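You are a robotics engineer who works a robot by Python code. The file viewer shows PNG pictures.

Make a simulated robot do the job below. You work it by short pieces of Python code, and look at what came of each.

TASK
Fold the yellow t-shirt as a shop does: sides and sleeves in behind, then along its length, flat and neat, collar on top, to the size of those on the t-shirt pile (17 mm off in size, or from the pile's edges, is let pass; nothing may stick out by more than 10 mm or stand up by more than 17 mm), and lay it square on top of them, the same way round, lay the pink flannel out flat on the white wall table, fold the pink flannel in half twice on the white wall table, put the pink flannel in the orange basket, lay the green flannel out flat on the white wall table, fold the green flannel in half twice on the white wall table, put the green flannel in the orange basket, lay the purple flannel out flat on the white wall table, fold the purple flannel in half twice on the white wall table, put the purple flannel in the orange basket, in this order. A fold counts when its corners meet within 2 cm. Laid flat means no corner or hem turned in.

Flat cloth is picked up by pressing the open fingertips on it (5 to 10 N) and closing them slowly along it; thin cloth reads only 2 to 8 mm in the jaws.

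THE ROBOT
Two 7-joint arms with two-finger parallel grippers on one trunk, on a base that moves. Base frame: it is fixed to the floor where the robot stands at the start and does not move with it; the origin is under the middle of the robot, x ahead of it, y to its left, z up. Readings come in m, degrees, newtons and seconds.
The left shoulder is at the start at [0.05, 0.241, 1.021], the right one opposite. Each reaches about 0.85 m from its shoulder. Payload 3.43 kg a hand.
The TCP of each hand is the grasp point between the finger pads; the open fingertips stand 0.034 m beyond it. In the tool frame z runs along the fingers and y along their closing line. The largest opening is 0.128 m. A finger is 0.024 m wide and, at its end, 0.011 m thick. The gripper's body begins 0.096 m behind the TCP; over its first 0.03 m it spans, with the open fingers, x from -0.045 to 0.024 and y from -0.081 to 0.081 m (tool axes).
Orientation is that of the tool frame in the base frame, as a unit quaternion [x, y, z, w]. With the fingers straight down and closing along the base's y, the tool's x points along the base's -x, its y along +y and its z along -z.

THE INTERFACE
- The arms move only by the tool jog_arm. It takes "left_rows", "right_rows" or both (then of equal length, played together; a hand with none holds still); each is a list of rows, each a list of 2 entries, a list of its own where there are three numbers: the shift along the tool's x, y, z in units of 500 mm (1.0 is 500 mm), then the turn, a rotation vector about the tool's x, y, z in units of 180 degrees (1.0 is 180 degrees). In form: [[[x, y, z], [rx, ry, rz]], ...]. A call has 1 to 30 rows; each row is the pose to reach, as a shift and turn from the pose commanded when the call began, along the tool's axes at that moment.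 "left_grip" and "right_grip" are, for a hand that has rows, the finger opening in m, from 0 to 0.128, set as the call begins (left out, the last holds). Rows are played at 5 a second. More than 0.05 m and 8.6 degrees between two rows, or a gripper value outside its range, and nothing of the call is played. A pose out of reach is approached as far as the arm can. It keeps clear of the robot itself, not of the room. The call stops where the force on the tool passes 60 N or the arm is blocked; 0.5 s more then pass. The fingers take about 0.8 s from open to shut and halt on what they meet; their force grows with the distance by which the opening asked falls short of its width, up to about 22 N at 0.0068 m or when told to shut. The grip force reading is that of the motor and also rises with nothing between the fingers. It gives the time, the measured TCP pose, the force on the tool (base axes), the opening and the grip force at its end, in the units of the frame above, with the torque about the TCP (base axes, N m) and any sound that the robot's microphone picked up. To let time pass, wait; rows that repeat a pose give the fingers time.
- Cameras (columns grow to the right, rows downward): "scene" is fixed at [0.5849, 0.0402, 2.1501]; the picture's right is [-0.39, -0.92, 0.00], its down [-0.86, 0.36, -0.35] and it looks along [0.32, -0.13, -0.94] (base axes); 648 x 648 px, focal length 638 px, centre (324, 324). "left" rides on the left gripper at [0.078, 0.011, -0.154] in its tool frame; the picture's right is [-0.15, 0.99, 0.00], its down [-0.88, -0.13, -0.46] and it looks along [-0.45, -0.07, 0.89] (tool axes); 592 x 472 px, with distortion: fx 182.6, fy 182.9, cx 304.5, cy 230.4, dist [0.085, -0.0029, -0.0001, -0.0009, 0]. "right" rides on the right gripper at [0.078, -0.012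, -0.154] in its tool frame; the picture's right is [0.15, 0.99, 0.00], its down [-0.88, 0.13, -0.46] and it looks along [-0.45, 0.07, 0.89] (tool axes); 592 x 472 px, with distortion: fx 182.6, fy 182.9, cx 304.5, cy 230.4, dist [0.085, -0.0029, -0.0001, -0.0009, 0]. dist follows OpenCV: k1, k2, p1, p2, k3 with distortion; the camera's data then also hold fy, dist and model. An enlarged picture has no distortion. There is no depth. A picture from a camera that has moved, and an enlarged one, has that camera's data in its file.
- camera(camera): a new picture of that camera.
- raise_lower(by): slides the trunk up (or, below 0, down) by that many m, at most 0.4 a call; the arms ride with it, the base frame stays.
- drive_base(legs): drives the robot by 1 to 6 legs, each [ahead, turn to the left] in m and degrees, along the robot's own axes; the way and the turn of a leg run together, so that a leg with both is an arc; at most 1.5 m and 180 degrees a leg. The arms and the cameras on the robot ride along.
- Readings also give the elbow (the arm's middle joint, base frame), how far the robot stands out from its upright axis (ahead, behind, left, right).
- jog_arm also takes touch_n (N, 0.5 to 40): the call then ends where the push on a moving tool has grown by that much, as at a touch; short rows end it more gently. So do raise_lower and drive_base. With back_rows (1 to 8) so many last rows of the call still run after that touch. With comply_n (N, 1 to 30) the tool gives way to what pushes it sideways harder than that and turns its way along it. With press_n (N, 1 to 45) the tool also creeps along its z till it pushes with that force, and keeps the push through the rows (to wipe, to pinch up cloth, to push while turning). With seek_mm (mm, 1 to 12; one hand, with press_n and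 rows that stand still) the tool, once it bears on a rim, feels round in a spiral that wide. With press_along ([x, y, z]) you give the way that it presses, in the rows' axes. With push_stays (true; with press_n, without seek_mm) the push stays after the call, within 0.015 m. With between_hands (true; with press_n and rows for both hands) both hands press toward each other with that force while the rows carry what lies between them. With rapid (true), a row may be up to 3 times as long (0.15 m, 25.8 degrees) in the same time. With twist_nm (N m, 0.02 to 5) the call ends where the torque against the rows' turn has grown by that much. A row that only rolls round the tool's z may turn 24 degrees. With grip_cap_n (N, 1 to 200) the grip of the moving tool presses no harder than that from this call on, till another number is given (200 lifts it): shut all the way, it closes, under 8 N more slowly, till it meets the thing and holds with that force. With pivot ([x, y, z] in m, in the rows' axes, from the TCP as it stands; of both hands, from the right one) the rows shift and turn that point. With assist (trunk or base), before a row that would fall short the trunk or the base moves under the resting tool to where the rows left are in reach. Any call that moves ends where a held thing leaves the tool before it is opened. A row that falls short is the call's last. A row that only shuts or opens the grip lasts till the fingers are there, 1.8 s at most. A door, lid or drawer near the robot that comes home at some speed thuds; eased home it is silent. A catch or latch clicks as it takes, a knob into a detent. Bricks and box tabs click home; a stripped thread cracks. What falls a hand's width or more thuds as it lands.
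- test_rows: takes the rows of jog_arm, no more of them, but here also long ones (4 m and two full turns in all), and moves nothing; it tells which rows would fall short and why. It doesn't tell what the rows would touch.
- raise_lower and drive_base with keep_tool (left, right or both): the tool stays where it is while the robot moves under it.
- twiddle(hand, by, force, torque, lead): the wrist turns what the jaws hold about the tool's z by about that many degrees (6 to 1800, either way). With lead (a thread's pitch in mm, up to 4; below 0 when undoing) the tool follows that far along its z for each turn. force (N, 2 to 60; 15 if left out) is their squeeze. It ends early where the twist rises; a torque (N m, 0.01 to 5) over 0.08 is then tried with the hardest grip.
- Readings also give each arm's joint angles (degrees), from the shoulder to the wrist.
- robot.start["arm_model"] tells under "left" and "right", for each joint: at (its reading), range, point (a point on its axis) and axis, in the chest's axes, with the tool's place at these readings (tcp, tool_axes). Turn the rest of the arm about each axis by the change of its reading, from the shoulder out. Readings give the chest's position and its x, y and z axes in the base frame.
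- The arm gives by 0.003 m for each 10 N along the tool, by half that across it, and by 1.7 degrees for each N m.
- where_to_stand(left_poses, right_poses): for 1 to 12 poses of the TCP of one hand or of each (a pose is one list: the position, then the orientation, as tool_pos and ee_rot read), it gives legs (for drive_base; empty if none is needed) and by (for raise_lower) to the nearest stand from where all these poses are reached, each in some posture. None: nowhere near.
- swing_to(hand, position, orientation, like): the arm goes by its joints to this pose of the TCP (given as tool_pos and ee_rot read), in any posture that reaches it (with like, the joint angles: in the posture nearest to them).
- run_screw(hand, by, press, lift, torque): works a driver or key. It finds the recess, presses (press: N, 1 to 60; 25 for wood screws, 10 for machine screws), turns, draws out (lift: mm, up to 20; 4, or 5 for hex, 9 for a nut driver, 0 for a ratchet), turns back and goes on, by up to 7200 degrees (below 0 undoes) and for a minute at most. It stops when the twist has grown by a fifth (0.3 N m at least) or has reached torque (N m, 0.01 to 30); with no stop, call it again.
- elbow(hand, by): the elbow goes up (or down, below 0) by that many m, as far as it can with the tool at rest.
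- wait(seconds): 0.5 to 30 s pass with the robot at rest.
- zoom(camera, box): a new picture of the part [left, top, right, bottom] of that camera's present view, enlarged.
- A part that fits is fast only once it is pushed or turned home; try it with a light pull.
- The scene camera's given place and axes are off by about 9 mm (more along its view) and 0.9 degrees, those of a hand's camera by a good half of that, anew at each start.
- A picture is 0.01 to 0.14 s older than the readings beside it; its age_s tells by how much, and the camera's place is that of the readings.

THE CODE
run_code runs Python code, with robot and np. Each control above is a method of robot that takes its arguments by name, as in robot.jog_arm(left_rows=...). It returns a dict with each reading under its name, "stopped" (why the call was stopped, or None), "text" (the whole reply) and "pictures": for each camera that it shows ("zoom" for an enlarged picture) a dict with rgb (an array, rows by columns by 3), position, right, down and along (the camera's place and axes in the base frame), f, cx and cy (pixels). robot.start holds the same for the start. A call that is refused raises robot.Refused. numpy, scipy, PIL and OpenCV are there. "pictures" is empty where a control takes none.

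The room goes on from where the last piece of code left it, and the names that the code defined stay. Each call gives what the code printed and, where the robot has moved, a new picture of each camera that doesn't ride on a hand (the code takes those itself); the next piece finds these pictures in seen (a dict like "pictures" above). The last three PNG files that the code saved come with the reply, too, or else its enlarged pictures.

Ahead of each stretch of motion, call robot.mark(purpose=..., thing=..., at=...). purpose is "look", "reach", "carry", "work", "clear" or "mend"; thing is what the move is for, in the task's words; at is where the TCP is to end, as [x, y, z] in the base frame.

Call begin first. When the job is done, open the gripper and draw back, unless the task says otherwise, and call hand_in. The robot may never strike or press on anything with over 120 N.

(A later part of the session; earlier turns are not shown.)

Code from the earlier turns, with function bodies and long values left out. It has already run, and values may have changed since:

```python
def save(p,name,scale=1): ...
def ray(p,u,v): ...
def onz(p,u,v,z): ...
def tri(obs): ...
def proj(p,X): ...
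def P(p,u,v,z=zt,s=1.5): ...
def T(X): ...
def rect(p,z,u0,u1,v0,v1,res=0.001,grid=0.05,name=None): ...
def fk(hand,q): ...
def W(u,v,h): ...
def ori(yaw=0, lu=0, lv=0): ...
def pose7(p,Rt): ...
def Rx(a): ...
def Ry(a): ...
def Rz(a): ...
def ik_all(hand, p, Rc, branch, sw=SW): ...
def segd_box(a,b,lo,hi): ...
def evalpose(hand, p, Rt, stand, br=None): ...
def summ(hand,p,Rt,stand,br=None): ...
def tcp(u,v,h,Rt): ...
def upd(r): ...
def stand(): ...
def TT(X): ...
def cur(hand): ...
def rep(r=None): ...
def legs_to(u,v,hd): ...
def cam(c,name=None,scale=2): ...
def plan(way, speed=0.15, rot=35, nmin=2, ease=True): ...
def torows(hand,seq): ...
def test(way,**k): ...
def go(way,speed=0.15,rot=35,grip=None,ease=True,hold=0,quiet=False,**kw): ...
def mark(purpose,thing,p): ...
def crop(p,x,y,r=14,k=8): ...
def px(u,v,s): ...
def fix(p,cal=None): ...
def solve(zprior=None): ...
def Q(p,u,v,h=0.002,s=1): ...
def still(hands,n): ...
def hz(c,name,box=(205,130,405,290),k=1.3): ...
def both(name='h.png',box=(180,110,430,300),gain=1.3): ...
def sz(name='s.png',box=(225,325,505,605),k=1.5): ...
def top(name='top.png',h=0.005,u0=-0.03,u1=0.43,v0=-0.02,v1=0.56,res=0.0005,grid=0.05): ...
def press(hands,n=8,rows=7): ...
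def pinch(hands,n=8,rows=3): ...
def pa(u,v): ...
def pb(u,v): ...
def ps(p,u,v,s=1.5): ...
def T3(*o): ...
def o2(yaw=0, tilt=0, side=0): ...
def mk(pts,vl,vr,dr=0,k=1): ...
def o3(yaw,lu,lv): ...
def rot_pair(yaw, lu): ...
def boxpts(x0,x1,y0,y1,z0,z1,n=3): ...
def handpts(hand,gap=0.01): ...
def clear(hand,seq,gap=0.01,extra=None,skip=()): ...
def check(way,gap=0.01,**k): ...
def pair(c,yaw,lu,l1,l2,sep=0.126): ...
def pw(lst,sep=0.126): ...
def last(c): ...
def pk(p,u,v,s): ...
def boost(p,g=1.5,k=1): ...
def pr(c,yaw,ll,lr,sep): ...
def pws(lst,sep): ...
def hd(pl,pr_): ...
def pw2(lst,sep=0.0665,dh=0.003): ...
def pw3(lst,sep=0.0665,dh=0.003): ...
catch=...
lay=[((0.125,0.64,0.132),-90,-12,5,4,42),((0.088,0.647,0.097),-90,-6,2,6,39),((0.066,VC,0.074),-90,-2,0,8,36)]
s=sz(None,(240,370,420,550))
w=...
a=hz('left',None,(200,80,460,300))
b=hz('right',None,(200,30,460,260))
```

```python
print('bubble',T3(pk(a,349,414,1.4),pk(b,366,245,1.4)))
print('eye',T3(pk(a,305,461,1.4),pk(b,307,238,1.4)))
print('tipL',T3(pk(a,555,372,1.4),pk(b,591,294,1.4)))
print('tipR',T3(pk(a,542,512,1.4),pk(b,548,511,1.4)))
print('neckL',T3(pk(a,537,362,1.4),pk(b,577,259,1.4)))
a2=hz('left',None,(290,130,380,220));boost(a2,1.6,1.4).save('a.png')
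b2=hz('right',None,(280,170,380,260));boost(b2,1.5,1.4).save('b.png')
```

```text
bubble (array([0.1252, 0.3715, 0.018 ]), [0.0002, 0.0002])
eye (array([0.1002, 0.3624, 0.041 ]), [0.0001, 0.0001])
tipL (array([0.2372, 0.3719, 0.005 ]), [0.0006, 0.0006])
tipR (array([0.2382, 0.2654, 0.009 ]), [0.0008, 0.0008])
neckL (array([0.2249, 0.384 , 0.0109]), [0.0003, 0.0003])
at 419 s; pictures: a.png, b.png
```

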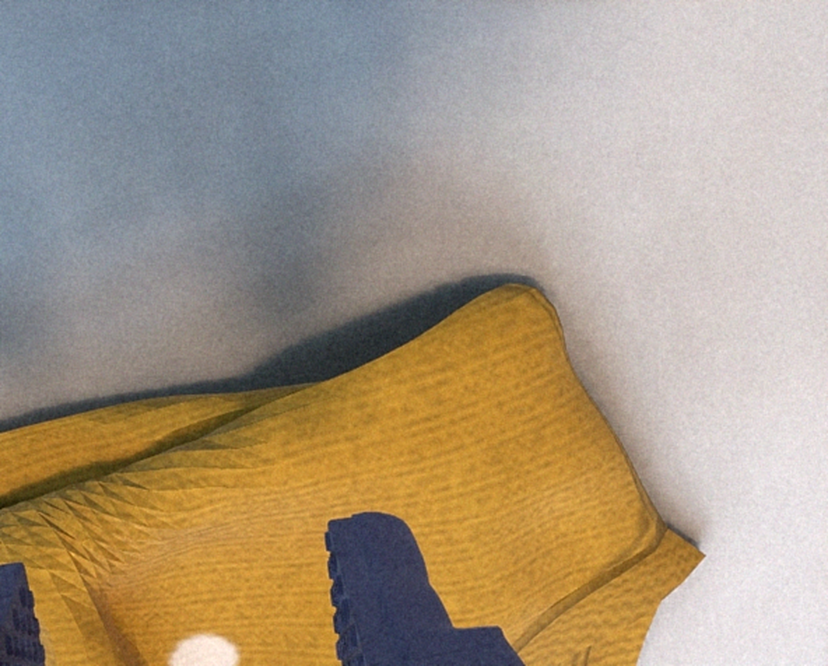

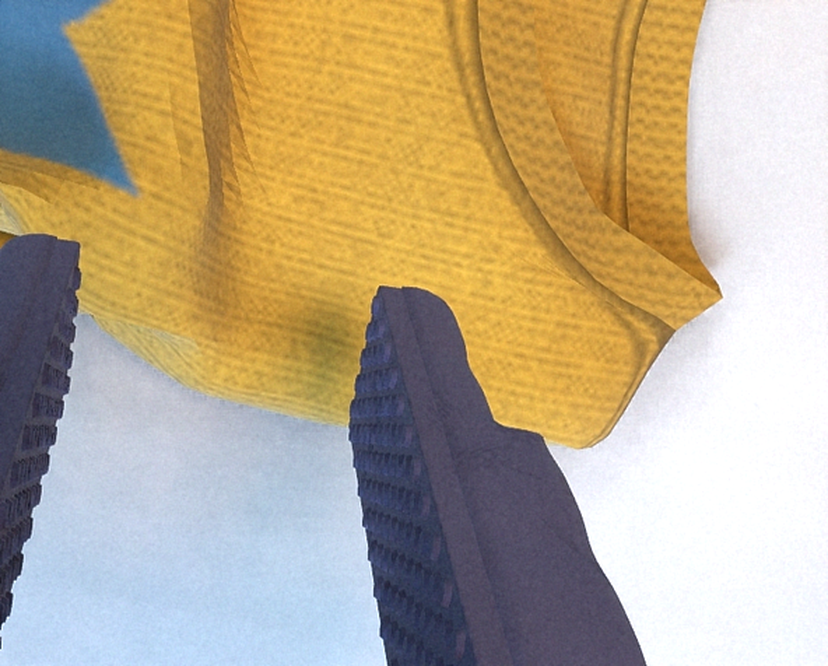

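```python
RL=ori(-90,0,2);RR=ori(-90,0,-4)
way={'left':[((0.185,0.415,0.055),RL),((0.199,0.41,0.019),RL)],'right':[((0.195,0.245,0.055),RR),((0.208,0.243,0.018),RR)]}
if check(way,gap=0.042):
    mark('mend','yellow t-shirt',(0.2,0.33,0.008))
    r=go(way,speed=0.12,quiet=True)
    r=press(['left','right'],8,8)
    r=pinch(['left','right'],8,3)
    a,b=both('h.png',box=(200,120,420,300))
```

```text
left {}
right {}
hands 0.04 5 of 6
6 rows; every row is in reach
stopped: None t 422.8 {'left_mean force': [2.45, 2.82, 4.74], 'right_mean force': [-0.03, 1.45, 3.25], "left joints allow a turn about the tool's z of": [90.0, -240.0], "right joints allow a turn about the tool's z of": [180.0, -160.0], 'stops so far': 1}
stand [-0.301  0.142 29.5    1.142] out [0.64, 0.28, 0.3, 0.47]
left tip [0.1992 0.4098 0.014 ] z [ 0.   -0.04 -1.  ] x [-0.    1.   -0.04] gap 0.0421 gf 0.0 F [1.1 3.8 5. ] el [-0.09  0.48  0.33] q [ 81  -5 -95  40  89 -80 -74]
right tip [0.2084 0.2444 0.0085] z [-0.    0.07 -1.  ] x [0.01 1.   0.07] gap 0.0425 gf 0.1 F [-1.1  0.1  7.6] el [ 0.17 -0.05  0.4 ] q [  95   34 -116   92  -86   62   -4]
stopped: None t 428.4 {'left_mean force': [2.1, 2.84, 8.06], 'right_mean force': [-2.61, 2.4, 8.21], "left joints allow a turn about the tool's z of": [90.0, -240.0], "right joints allow a turn about the tool's z of": [180.0, -160.0], 'stops so far': 1}
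stand [-0.301  0.142 29.5    1.142] out [0.64, 0.28, 0.3, 0.47]
left tip [0.1995 0.4093 0.0113] z [ 0.   -0.04 -1.  ] x [-0.    1.   -0.04] gap 0.0045 gf 21.9 F [-0.7  4.   8.9] el [-0.09  0.48  0.33] q [ 81  -5 -95  40  89 -80 -74]
right tip [0.2073 0.2444 0.0076] z [ 0.    0.07 -1.  ] x [-0.    1.    0.07] gap 0.0085 gf 6.2 F [-3.   1.1  7.8] el [ 0.17 -0.05  0.4 ] q [  94   33 -116   92  -86   62   -4]
at 428 s; pictures: scene, h.png
```

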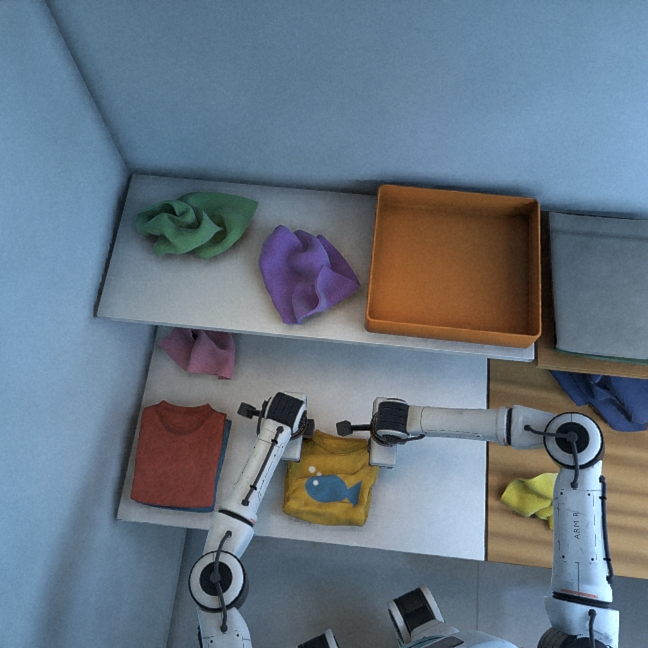

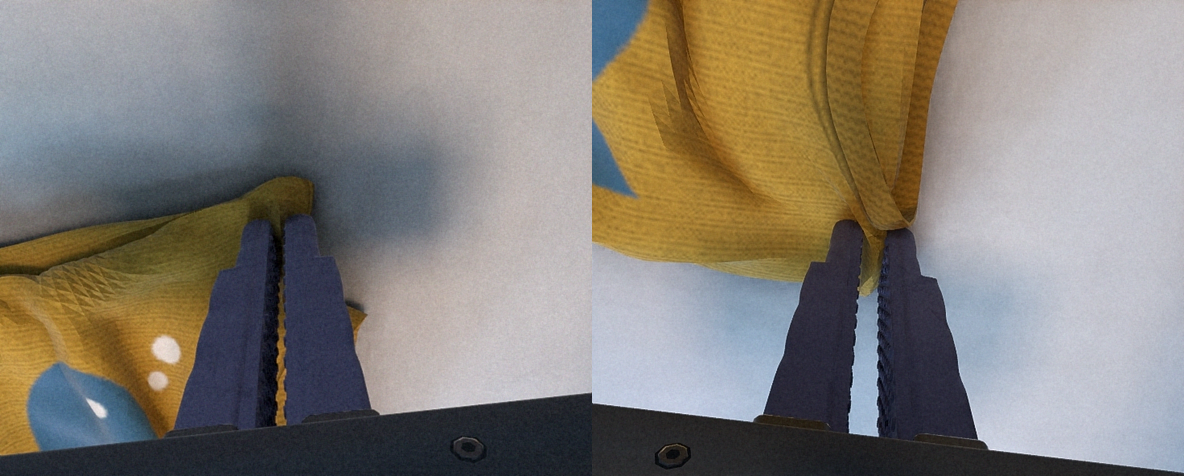

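```python
SEP=0.163
way=pws([((0.197,0.327,0.05),-89,(0,3),(0,-4)),((0.165,0.327,0.13),-89,(-3,3),(-3,-4)),((0.125,0.325,0.22),-88,(-6,3),(-6,-4))],SEP)
if check(way):
    mark('mend','yellow t-shirt',(0.115,0.06,0.44))
    r=go(way,speed=0.13)
a,b=both('h.png',box=(150,40,460,300))
```

```text
left {}
right {}
hands 0.037 0 of 10
10 rows; every row is in reach
stopped: None t 431.1 {"left joints allow a turn about the tool's z of": [120.0, -250.0], "right joints allow a turn about the tool's z of": [180.0, -180.0], 'stops so far': 1}
stand [-0.301  0.142 29.5    1.142] out [0.56, 0.28, 0.38, 0.47]
left tip [0.1226 0.4075 0.2176] z [ 0.11 -0.06 -0.99] x [-0.03  1.   -0.06] gap 0.0043 gf 22.6 F [0.9 3.9 2.1] el [-0.15  0.59  0.44] q [100  17 -85  83  97 -92 -51]
right tip [0.1293 0.2434 0.2155] z [ 0.1   0.06 -0.99] x [-0.04  1.    0.06] gap 0.0067 gf 1.9 F [-1.9  1.  -1.5] el [ 0.14 -0.07  0.51] q [ 119   35 -105  112  -74   82   10]
at 433 s; pictures: scene, h.png
```

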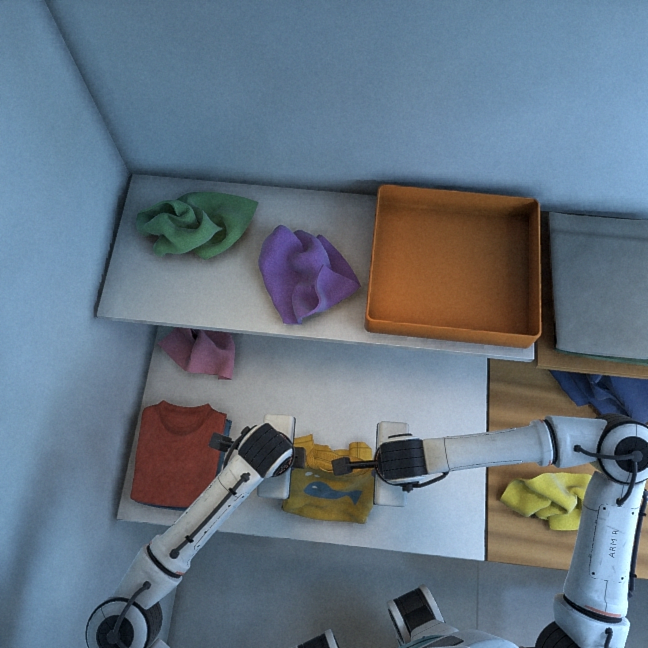

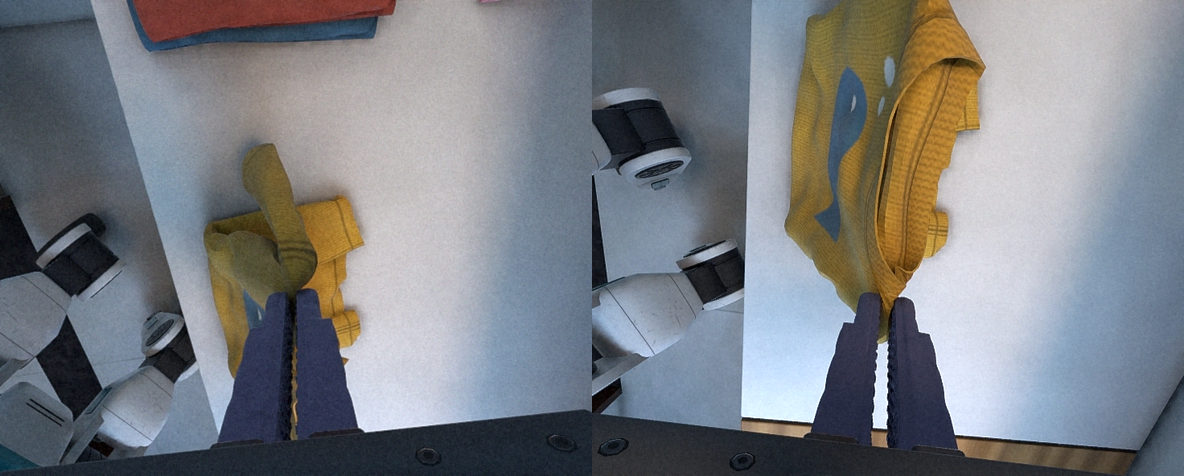

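```python
up=[((0.115,0.32,0.33),-82,(-10,2),(-8,-6)),((0.11,0.29,0.42),-66,(-16,0),(-10,-6)),((0.115,0.22,0.445),-44,(-20,2),(-10,-2)),((0.125,0.135,0.445),-22,(-22,6),(-8,2)),((0.135,0.06,0.44),0,(-20,8),(-6,4))]
down=[((0.14,0.062,0.412),0,(-18,8),(-5,4)),((0.145,0.135,0.385),0,(-16,4),(-4,0)),((0.13,0.24,0.28),0,(-14,0),(-3,-4)),((0.085,0.33,0.19),0,(-12,-2),(-2,-8)),((0.085,0.39,0.125),0,(-12,-4),(-2,-10)),((0.12,0.44,0.065),0,(-12,-6),(-3,-14)),((0.168,0.468,0.028),0,(-12,-8),(-4,-16))]
check(pws(up,SEP));check(pws(up+down,SEP))
```

```text
left {}
right {}
hands 0.04 0 of 20
20 rows; left hand would fall short: row 18, 19, 20 (row 18: the arm would meet the robot's body; short by 0.008 m and 2.0 degrees; no clear posture reaches the last pose from here; it does with the tool turned by [-12.0, 7.0, -5.0] degrees about the base axes; with assist the robot looks for a place from which the rows are in reach)
left {}
right {'shelf': (0.047, 'wrist', 40)}
hands 0.039 40 of 41
41 rows; left hand would fall short: row 13, 14, 15, 16 (row 13: the arm would meet the robot's body; short by 0.029 m and 5.0 degrees; another posture of the arm reaches the last pose; with assist the robot looks for a place from which the rows are in reach)
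at 436 s; pictures: scene
```

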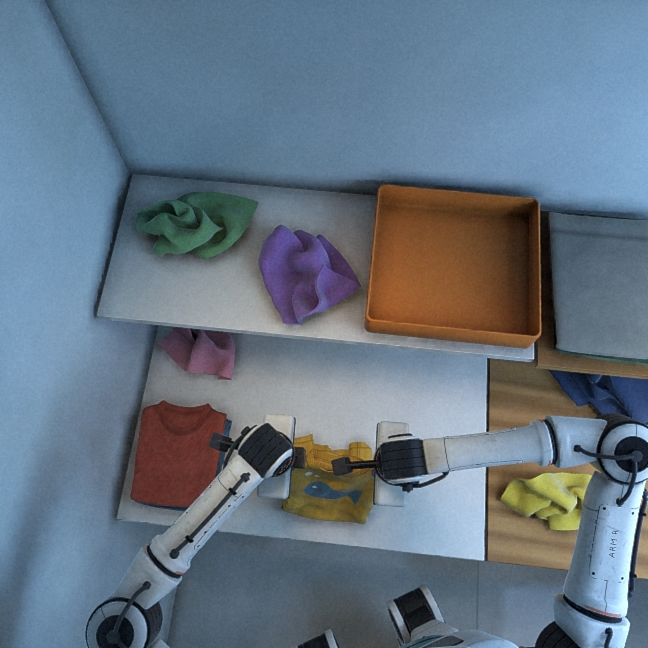

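```python
up=[((0.115,0.32,0.33),-82,(-9,2),(-7,-6)),((0.115,0.29,0.42),-66,(-12,2),(-8,-6)),((0.12,0.225,0.445),-44,(-12,6),(-6,-2)),((0.135,0.145,0.445),-22,(-10,12),(-3,4)),((0.145,0.075,0.44),0,(-8,16),(0,10))]
down=[((0.147,0.075,0.412),0,(-8,16),(0,10)),((0.148,0.145,0.385),0,(-8,10),(0,4)),((0.13,0.245,0.28),0,(-10,2),(-1,-2)),((0.085,0.335,0.19),0,(-10,-2),(-2,-8)),((0.085,0.393,0.125),0,(-12,-4),(-2,-10)),((0.12,0.442,0.065),0,(-12,-6),(-3,-14)),((0.168,0.468,0.028),0,(-12,-8),(-4,-16))]
check(pws(up,SEP));check(pws(up+down,SEP))
```

```text
left {}
right {}
hands 0.04 0 of 20
20 rows; left hand would fall short: row 19, 20 (row 19: the arm would meet the robot's body; short by 0.02 m and 5.0 degrees; no clear posture reaches the last pose from here; it does with the tool turned by [-13.0, 7.0, -2.0] degrees about the base axes; with assist the robot looks for a place from which the rows are in reach)
left {}
right {'shelf': (0.047, 'wrist', 39)}
hands 0.039 39 of 40
40 rows; left hand would fall short: row 14, 15 (row 14: the arm would meet the robot's body; short by 0.021 m and 7.0 degrees; another posture of the arm reaches the last pose; with assist the robot looks for a place from which the rows are in reach)
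at 436 s; pictures: scene
```

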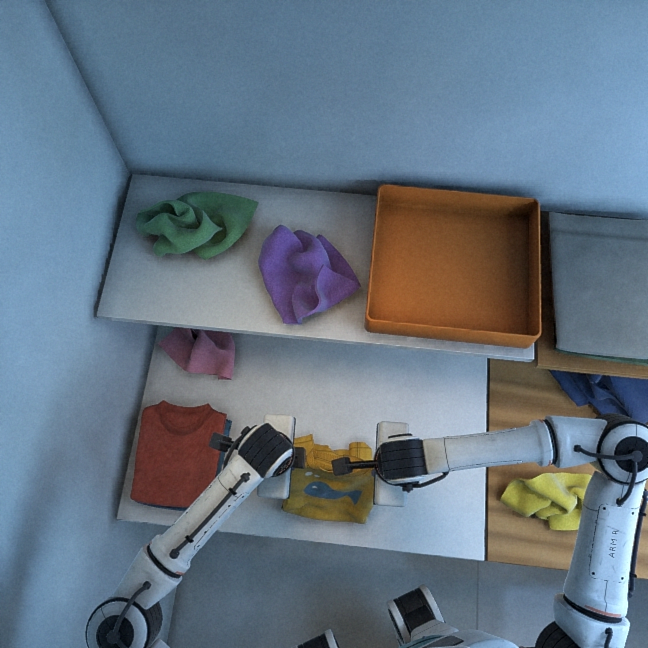

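```python
w=pws([((0.11,0.32,0.33),-78,(-10,2),(-8,-6)),((0.095,0.31,0.43),-52,(-16,0),(-10,-4))],SEP)
if check(w):
    r=go(w,speed=0.15,quiet=True)
    r=upd(robot.drive_base(legs=[[0,-11]]));rep(r)
up=[((0.125,0.17,0.445),-40,(-19,3),(-9,-1)),((0.13,0.115,0.445),-20,(-21,6),(-8,2)),((0.135,0.06,0.44),0,(-20,8),(-6,4))]
down=[((0.14,0.062,0.412),0,(-18,8),(-5,4)),((0.145,0.135,0.385),0,(-16,4),(-4,0)),((0.13,0.24,0.28),0,(-14,0),(-3,-4)),((0.085,0.33,0.19),0,(-12,-2),(-2,-8)),((0.085,0.39,0.125),0,(-13,-4),(-4,-12)),((0.12,0.44,0.065),0,(-15,-6),(-6,-17)),((0.165,0.468,0.028),0,(-16,-8),(-8,-20))]
check(pws(up,SEP));check(pws(up+down,SEP))
```

```text
left {}
right {}
hands 0.035 8 of 10
10 rows; every row is in reach
stopped: None t 439.9 {'stops so far': 1}
stand [-0.302  0.143 18.6    1.143] out [0.48, 0.28, 0.4, 0.43]
left tip [0.0825 0.305  0.4304] z [ 0.26 -0.05 -0.96] x [-0.43  0.89 -0.16] gap 0.0041 gf 21.9 F [0.9 1.7 1.6] el [-0.14  0.55  0.56] q [ 126   21  -78   89  114 -102   -6]
right tip [0.155  0.1601 0.4296] z [ 0.19  0.04 -0.98] x [-0.45  0.89 -0.05] gap 0.0041 gf 22.4 F [-0.8  1.6 -0.7] el [ 0.05 -0.13  0.59] q [136  28 -94  86 -61 105 -38]
left {}
right {}
hands 0.035 0 of 12
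12 rows; every row is in reach
left {}
right {}
hands 0.035 0 of 33
33 rows; every row is in reach
at 442 s; pictures: scene
```

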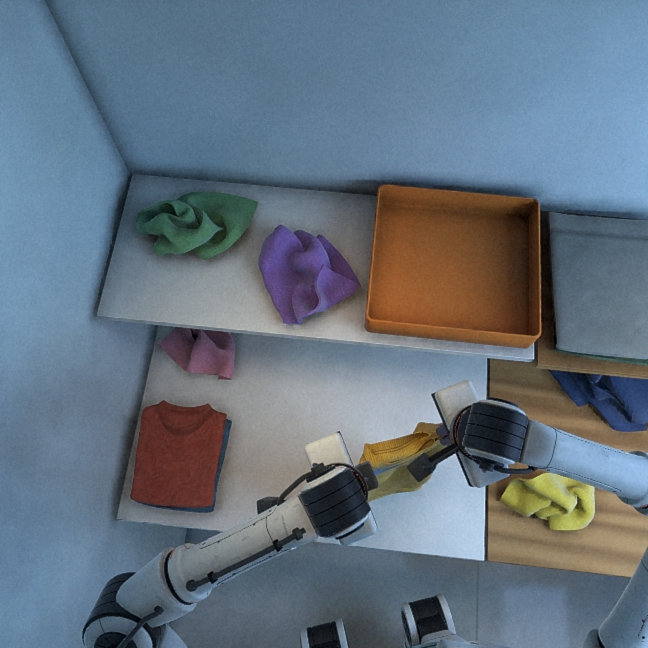

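```python
r=go(pws(up+down[:3],SEP),speed=0.14,rot=35)
a,b=both('h.png',box=(100,20,480,320))
s=sz('s.png',(280,380,520,620),1.4)
```

```text
stopped: None t 448.3 {"left joints allow a turn about the tool's z of": [250.0, -130.0], "right joints allow a turn about the tool's z of": [300.0, -70.0], 'stops so far': 1}
stand [-0.302  0.143 18.6    1.143] out [0.56, 0.28, 0.35, 0.39]
left tip [0.0487 0.2389 0.2794] z [ 0.24 -0.01 -0.97] x [-0.97 -0.   -0.24] gap 0.0041 gf 22.2 F [0.3 0.4 2. ] el [-0.12  0.52  0.57] q [128  15 -96 110 112 -78  75]
right tip [0.2121 0.2394 0.28  ] z [ 0.06  0.07 -1.  ] x [-1.    0.   -0.06] gap 0.0038 gf 21.8 F [-1.6  1.9  0.3] el [ 0.09 -0.06  0.54] q [ 123   17 -111   77  -59   84 -108]
at 449 s; pictures: scene, h.png, s.png
```

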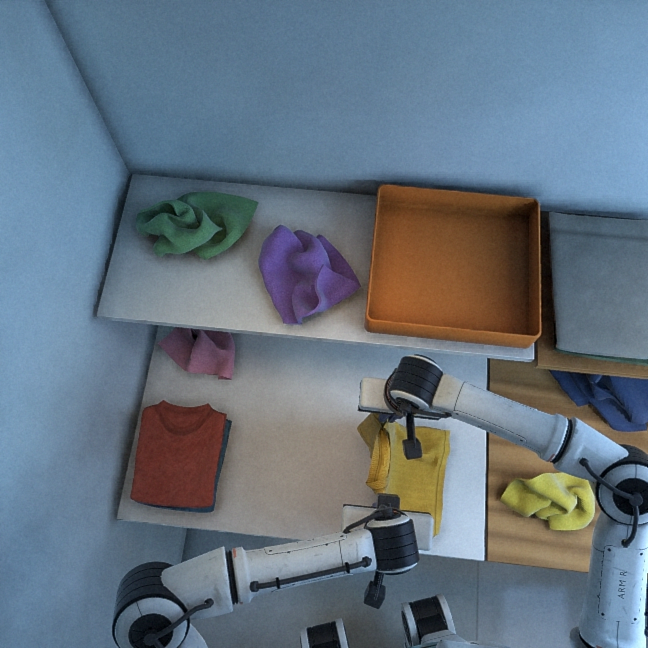

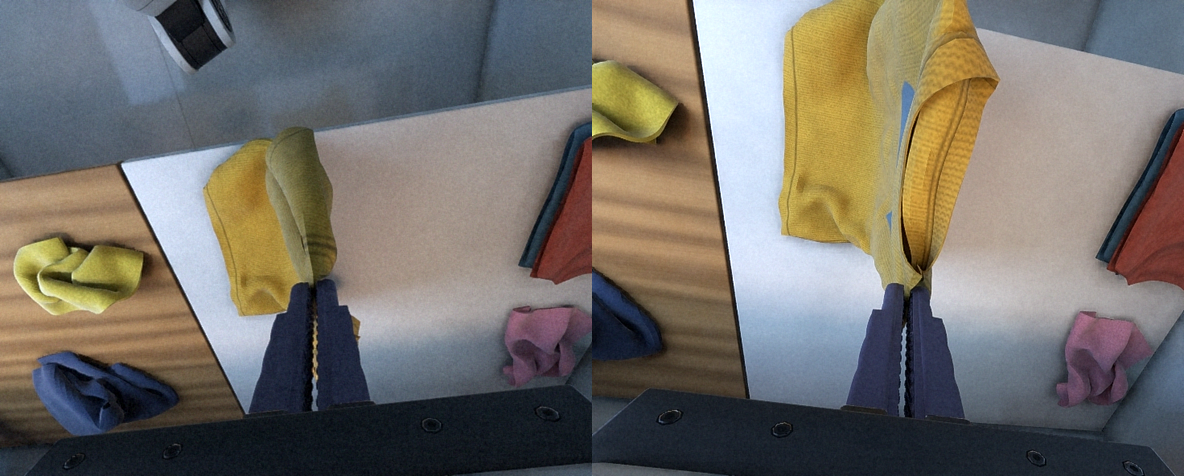

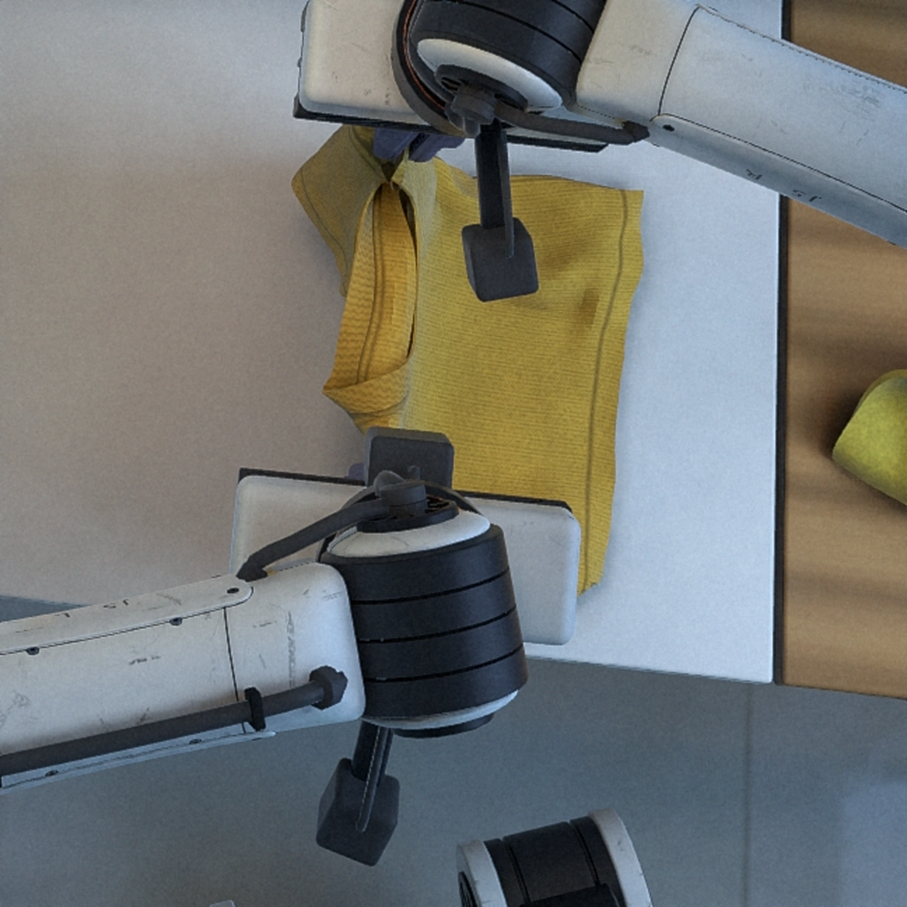

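```python
dn=[((0.138,0.33,0.19),0,(-14,-3),(-4,-9)),((0.148,0.42,0.085),0,(-15,-6),(-6,-16)),((0.152,0.462,0.022),0,(-16,-8),(-7,-19))]
if check(pws(dn,SEP)):
    r=go(pws(dn,SEP),speed=0.13,quiet=True)
    r=go(pws([((0.152,0.47,0.024),0,(-16,-8),(-7,-19))],SEP),speed=0.02,grip={'left':0.042,'right':0.042},hold=2,quiet=True)
way={'left':[((0.066,0.478,0.062),ori(0,-18,-6)),((0.045,0.52,0.13),ori(-35,-14,0)),((0.03,0.55,0.16),ori(-75,-10,0))],
     'right':[((0.232,0.462,0.062),ori(0,-7,-19)),((0.21,0.31,0.14),ori(-35,-8,-12)),((0.2,0.10,0.16),ori(-72,-8,-8))]}
if check(way,gap=0.042):
    mark('mend','yellow t-shirt',(0.2,0.1,0.16))
    r=go(way,speed=0.2,rot=50)
a,b=both('h.png',box=(60,20,540,400))
p,_=top('top.png',0.005,-0.06,0.40,0.02,0.58,res=0.00055)
```

```text
left {}
right {}
hands 0.038 13 of 14
14 rows; every row is in reach
left {}
right {'shelf': (0.047, 'body', 11)}
hands 0.04 0 of 17
17 rows; every row is in reach
stopped: None t 457.1 {"left joints allow a turn about the tool's z of": [120.0, -220.0], "right joints allow a turn about the tool's z of": [210.0, -140.0], 'stops so far': 1}
stand [-0.302  0.143 18.6    1.142] out [0.5, 0.28, 0.58, 0.53]
left tip [0.0302 0.5497 0.1598] z [ 0.18  0.   -0.98] x [-0.26  0.97 -0.04] gap 0.0421 gf 0.1 F [1.4 1.9 2.1] el [-0.28  0.68  0.46] q [ 121   63 -119  116   96  -75  -43]
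right tip [0.2007 0.0999 0.1588] z [ 0.14  0.15 -0.98] x [-0.33  0.94  0.09] gap 0.0418 gf 0.1 F [-1.6  3.7 -1.5] el [ 0.07 -0.22  0.5 ] q [ 125   47 -126  114  -78   64  -31]
at 457 s; pictures: scene, h.png, top.png
```

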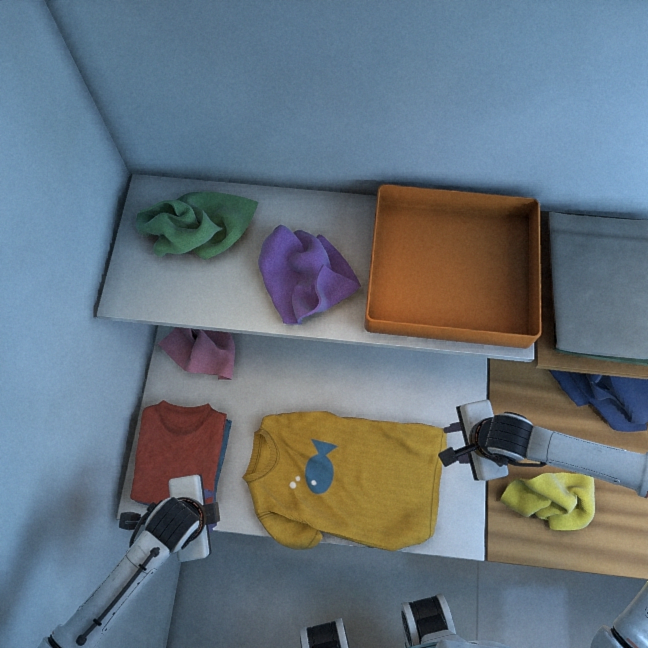

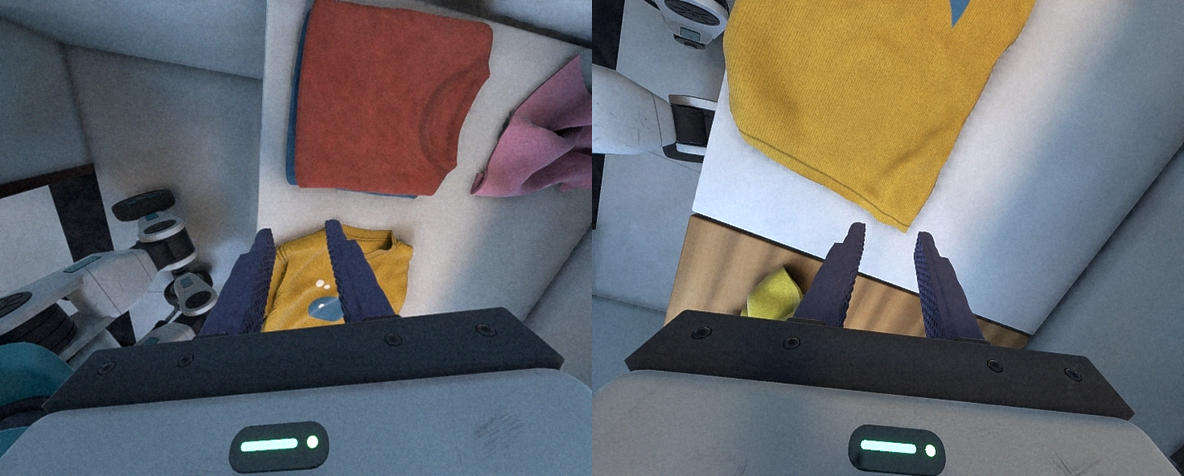

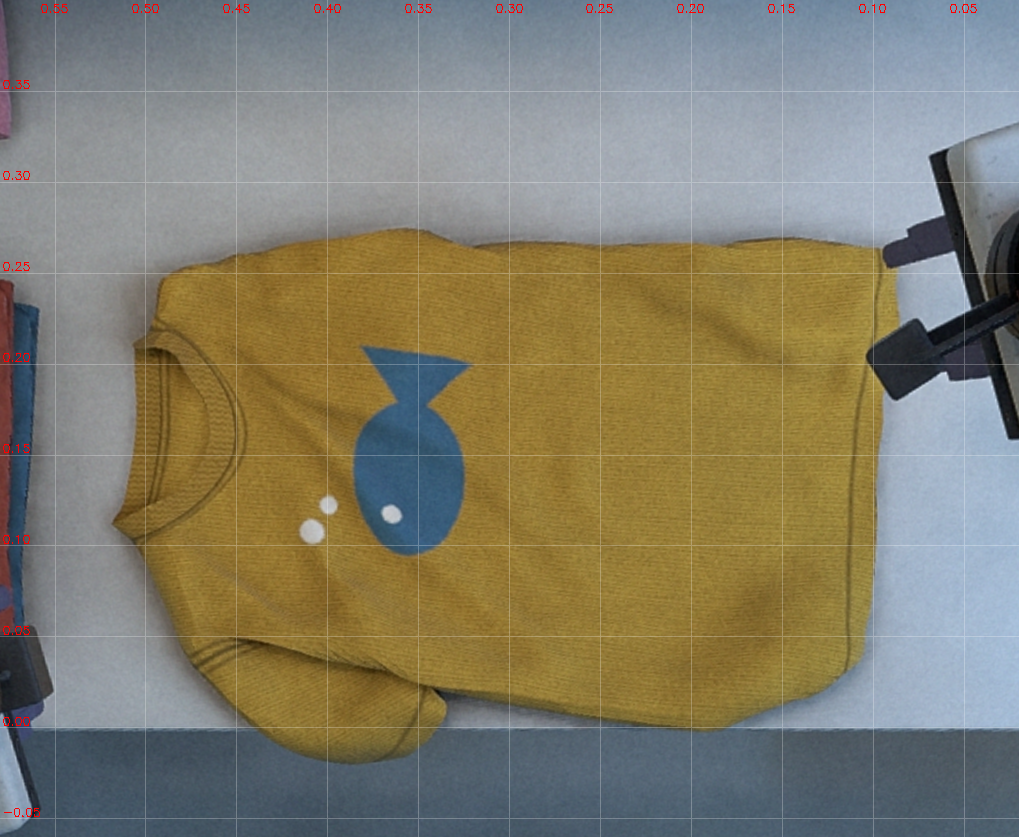

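```python
mark('mend','yellow t-shirt',(0.235,0.29,0.005))
r=upd(robot.drive_base(legs=[[-0.052,-18.6]]));rep(r)
RL=ori(-90,-1,0)
way={'left':[((0.21,0.47,0.07),ori(-91,-4,0)),((0.236,0.476,0.016),RL)],'right':[((0.205,0.08,0.07),ori(-90,-4,-2)),((0.232,0.107,0.016),RL)]}
if check(way,gap=0.042):
    r=go(way,speed=0.16,quiet=True)
    r=press(['left','right'],8,8)
    r=pinch(['left','right'],8,3)
    a,b=both('h.png',box=(200,120,420,300))
```

```text
stopped: None t 458.6 {'stops so far': 1}
stand [-0.352  0.131  0.     1.142] out [0.5, 0.28, 0.58, 0.53]
left tip [0.0932 0.414  0.1595] z [ 0.16 -0.06 -0.98] x [ 0.07  1.   -0.05] gap 0.0421 gf 0.1 F [2.2 1.9 2.2] el [-0.16  0.64  0.46] q [ 121   63 -119  116   97  -75  -44]
right tip [ 0.1104 -0.0668  0.1587] z [ 0.18  0.09 -0.98] x [-0.01  1.    0.09] gap 0.0418 gf 0.0 F [-0.1  1.9 -1. ] el [-0.11 -0.32  0.5 ] q [ 125   47 -126  114  -78   64  -31]
left {'shelf': (0.046, 'wrist', 10)}
right {}
hands 0.218 10 of 11
11 rows; every row is in reach
stopped: None t 463.2 {'left_mean force': [2.53, 0.74, 3.61], 'right_mean force': [0.56, 2.73, 3.27], "left joints allow a turn about the tool's z of": [100.0, -250.0], "right joints allow a turn about the tool's z of": [220.0, -120.0], 'stops so far': 1}
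stand [-0.353  0.131  0.     1.143] out [0.65, 0.28, 0.48, 0.3]
left tip [0.2351 0.4755 0.0077] z [ 0.02 -0.   -1.  ] x [-0.  1. -0.] gap 0.0421 gf 0.0 F [0.8 2.6 3.4] el [-0.04  0.54  0.38] q [  92   37 -118   58  106  -67  -72]
right tip [0.2321 0.1058 0.0053] z [ 0.02  0.   -1.  ] x [0. 1. 0.] gap 0.0418 gf 0.6 F [-0.5  3.1  7.6] el [ 0.01 -0.07  0.37] q [  89   -4 -119   43  -69   69  -47]
stopped: None t 468.7 {'left_mean force': [2.38, 1.4, 8.55], 'right_mean force': [-2.05, 2.44, 7.76], "left joints allow a turn about the tool's z of": [100.0, -250.0], "right joints allow a turn about the tool's z of": [220.0, -120.0], 'stops so far': 1}
stand [-0.353  0.131  0.     1.143] out [0.65, 0.28, 0.48, 0.3]
left tip [0.2354 0.4756 0.0071] z [ 0.02 -0.   -1.  ] x [-0.  1. -0.] gap 0.0049 gf 22.5 F [2.5 2.2 6.9] el [-0.04  0.54  0.38] q [  92   37 -118   58  106  -67  -72]
right tip [0.2323 0.1066 0.0051] z [ 0.02 -0.   -1.  ] x [ 0.  1. -0.] gap 0.0063 gf 7.5 F [-3.2  1.6  9.3] el [ 0.01 -0.07  0.37] q [  89   -4 -119   42  -69   69  -47]
at 469 s; pictures: scene, h.png
```

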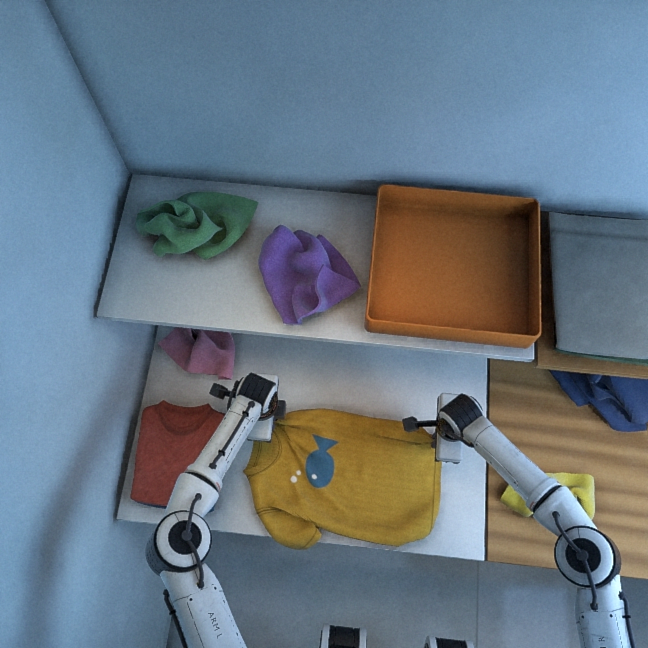

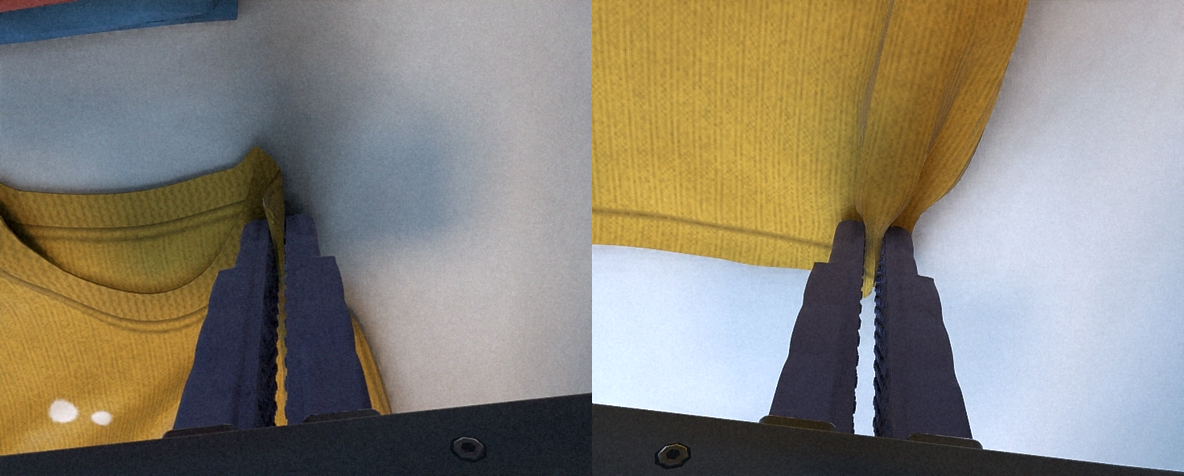

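```python
VL,VR=0.459,0.076
way=mk([((0.21,0.08),-6,2),((0.11,0.21),-10,5),((-0.03,0.31),-14,6),((-0.062,0.31),-14,6),((-0.06,0.27),-12,6),((-0.03,0.2),-8,6)],VL,VR)
way['left'][0]=((0.21,0.472,0.08),ori(-90,-6,2));way['right'][0]=((0.21,0.098,0.08),ori(-90,-6,-2))
way['left'][1]=((0.11,0.464,0.21),ori(-90,-10,5));way['right'][1]=((0.11,0.084,0.21),ori(-90,-10,-5))
if check(way):
    mark('mend','yellow t-shirt',(0.25,0.27,0.02))
    r=go(way,speed=[0.16,0.16,0.16,0.1,0.08,0.1],hold=1)
a,b=both('h.png',box=(120,0,500,300))
s=sz('s.png',(190,420,490,648),1.5)
```

```text
left {}
right {}
hands 0.22 0 of 21
21 rows; every row is in reach
stopped: None t 474.2 {"left joints allow a turn about the tool's z of": [120.0, -210.0], "right joints allow a turn about the tool's z of": [220.0, -180.0], 'stops so far': 1}
stand [-0.353  0.131  0.     1.142] out [0.37, 0.28, 0.61, 0.43]
left tip [-0.0288  0.4596  0.1972] z [ 0.14 -0.11 -0.98] x [ 0.02  0.99 -0.11] gap 0.0049 gf 22.1 F [1.5 2.3 3.6] el [-0.28  0.68  0.39] q [ 127   90 -108  134  102  -93  -45]
right tip [-0.0297  0.0754  0.1939] z [ 0.14  0.1  -0.99] x [-0.02  0.99  0.1 ] gap 0.005 gf 22.1 F [0.8 2.9 1.6] el [-0.09 -0.23  0.57] q [ 132   27 -113  130  -70   61    3]
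at 477 s; pictures: scene, h.png, s.png
```

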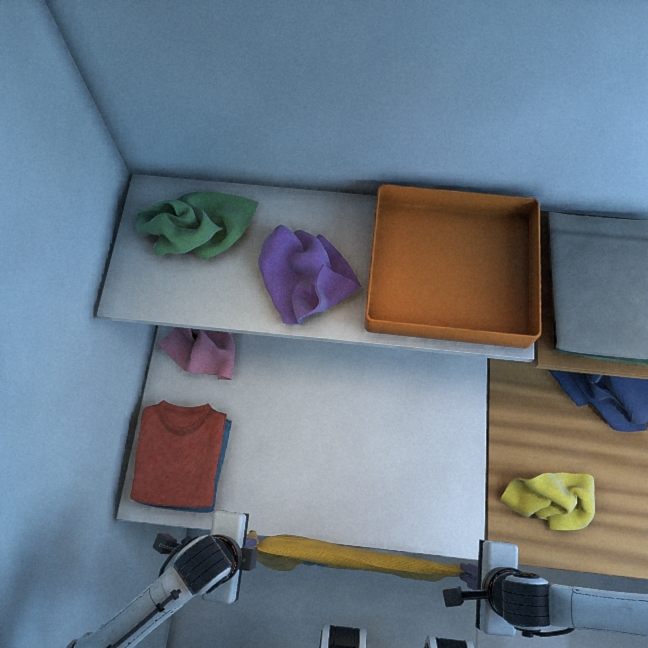

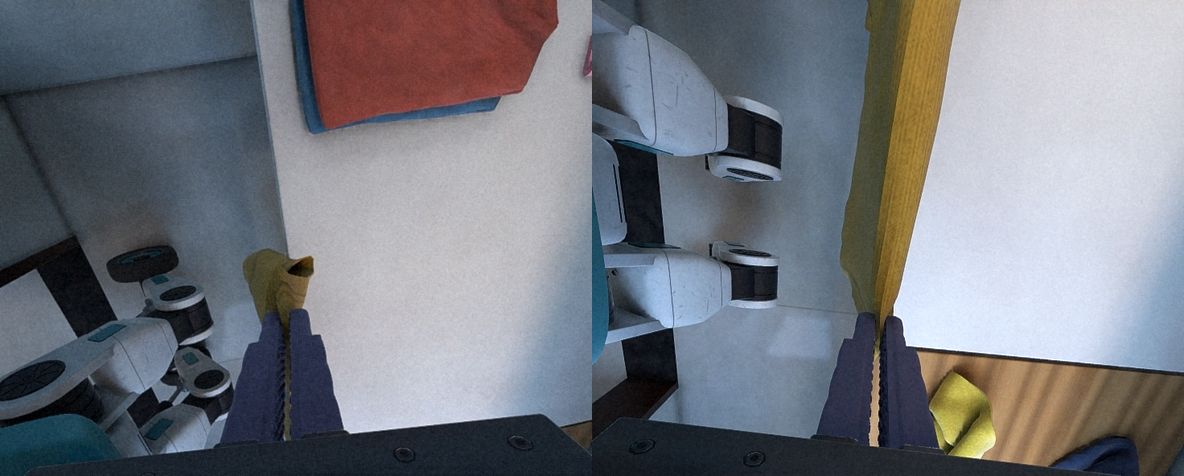

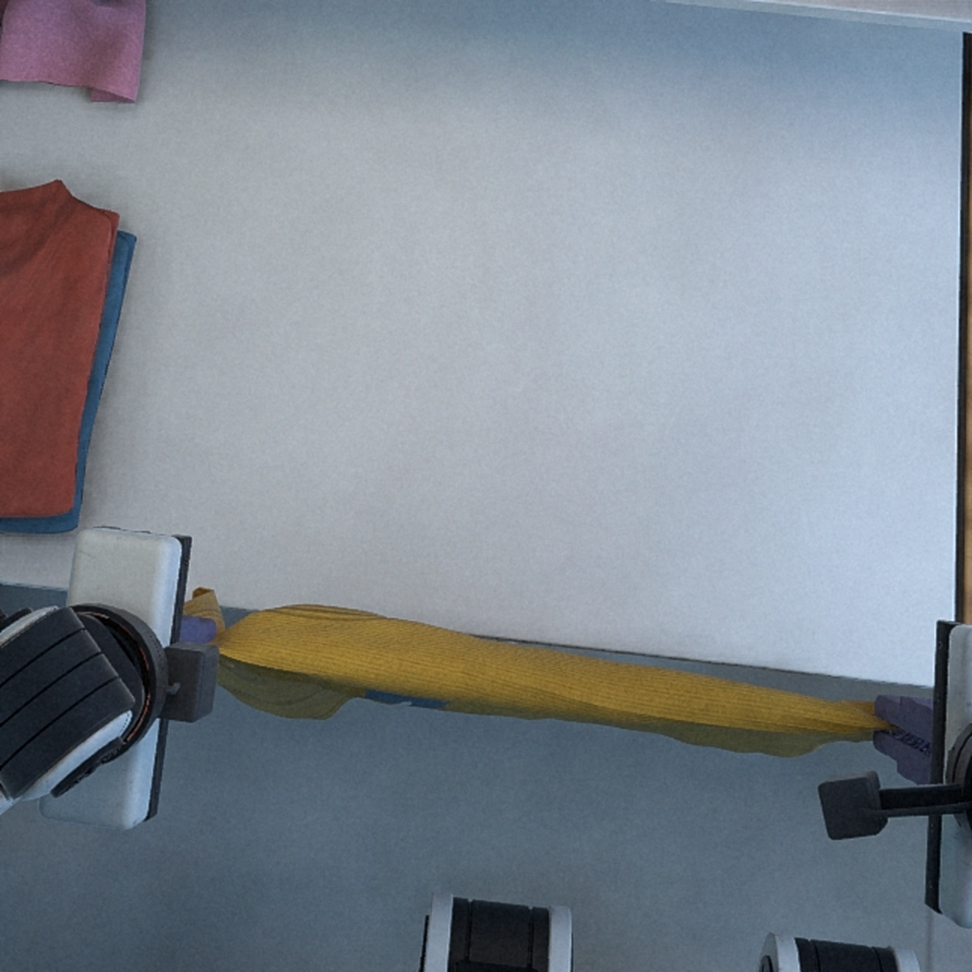

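```python
way=mk([((0.03,0.14),-6,6),((0.12,0.085),-6,5),((0.2,0.045),-8,4),((0.245,0.024),-8,4)],VL,VR)
r=go(way,speed=0.12,quiet=True)
r=go(mk([((0.255,0.026),-8,4)],VL,VR),speed=0.02,grip={'left':0.042,'right':0.042},hold=2,quiet=True)
way={'left':[((0.248,0.463,0.06),ori(-90,-8,4)),((0.17,0.50,0.09),ori(-90,-4,14))],'right':[((0.248,0.072,0.06),ori(-90,-8,-4)),((0.16,0.045,0.09),ori(-90,-4,-8))]}
if check(way,gap=0.042):
    mark('mend','yellow t-shirt',(0.09,0.27,0.005))
    r=go(way,speed=0.15)
a,b=both('h.png',box=(120,60,500,330))
p,_=top('top.png',0.005,-0.06,0.36,0.0,0.56,res=0.0005)
```

```text
left {}
right {}
hands 0.262 0 of 7
7 rows; every row is in reach
stopped: None t 483.8 {"left joints allow a turn about the tool's z of": [90.0, -250.0], "right joints allow a turn about the tool's z of": [220.0, -140.0], 'stops so far': 1}
stand [-0.353  0.131  0.     1.142] out [0.58, 0.28, 0.57, 0.42]
left tip [0.1696 0.4989 0.0899] z [ 0.07 -0.24 -0.97] x [ 0.02  0.97 -0.24] gap 0.0418 gf 0.1 F [3.5 2.7 2.2] el [-0.14  0.63  0.42] q [ 104   61 -116   81  112  -69  -76]
right tip [0.1599 0.0446 0.0909] z [ 0.07  0.14 -0.99] x [-0.    0.99  0.14] gap 0.0421 gf 0.1 F [-0.4  4.4  0.7] el [-0.02 -0.22  0.46] q [ 108   24 -120   90  -72   60  -32]
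at 484 s; pictures: scene, h.png, top.png
```

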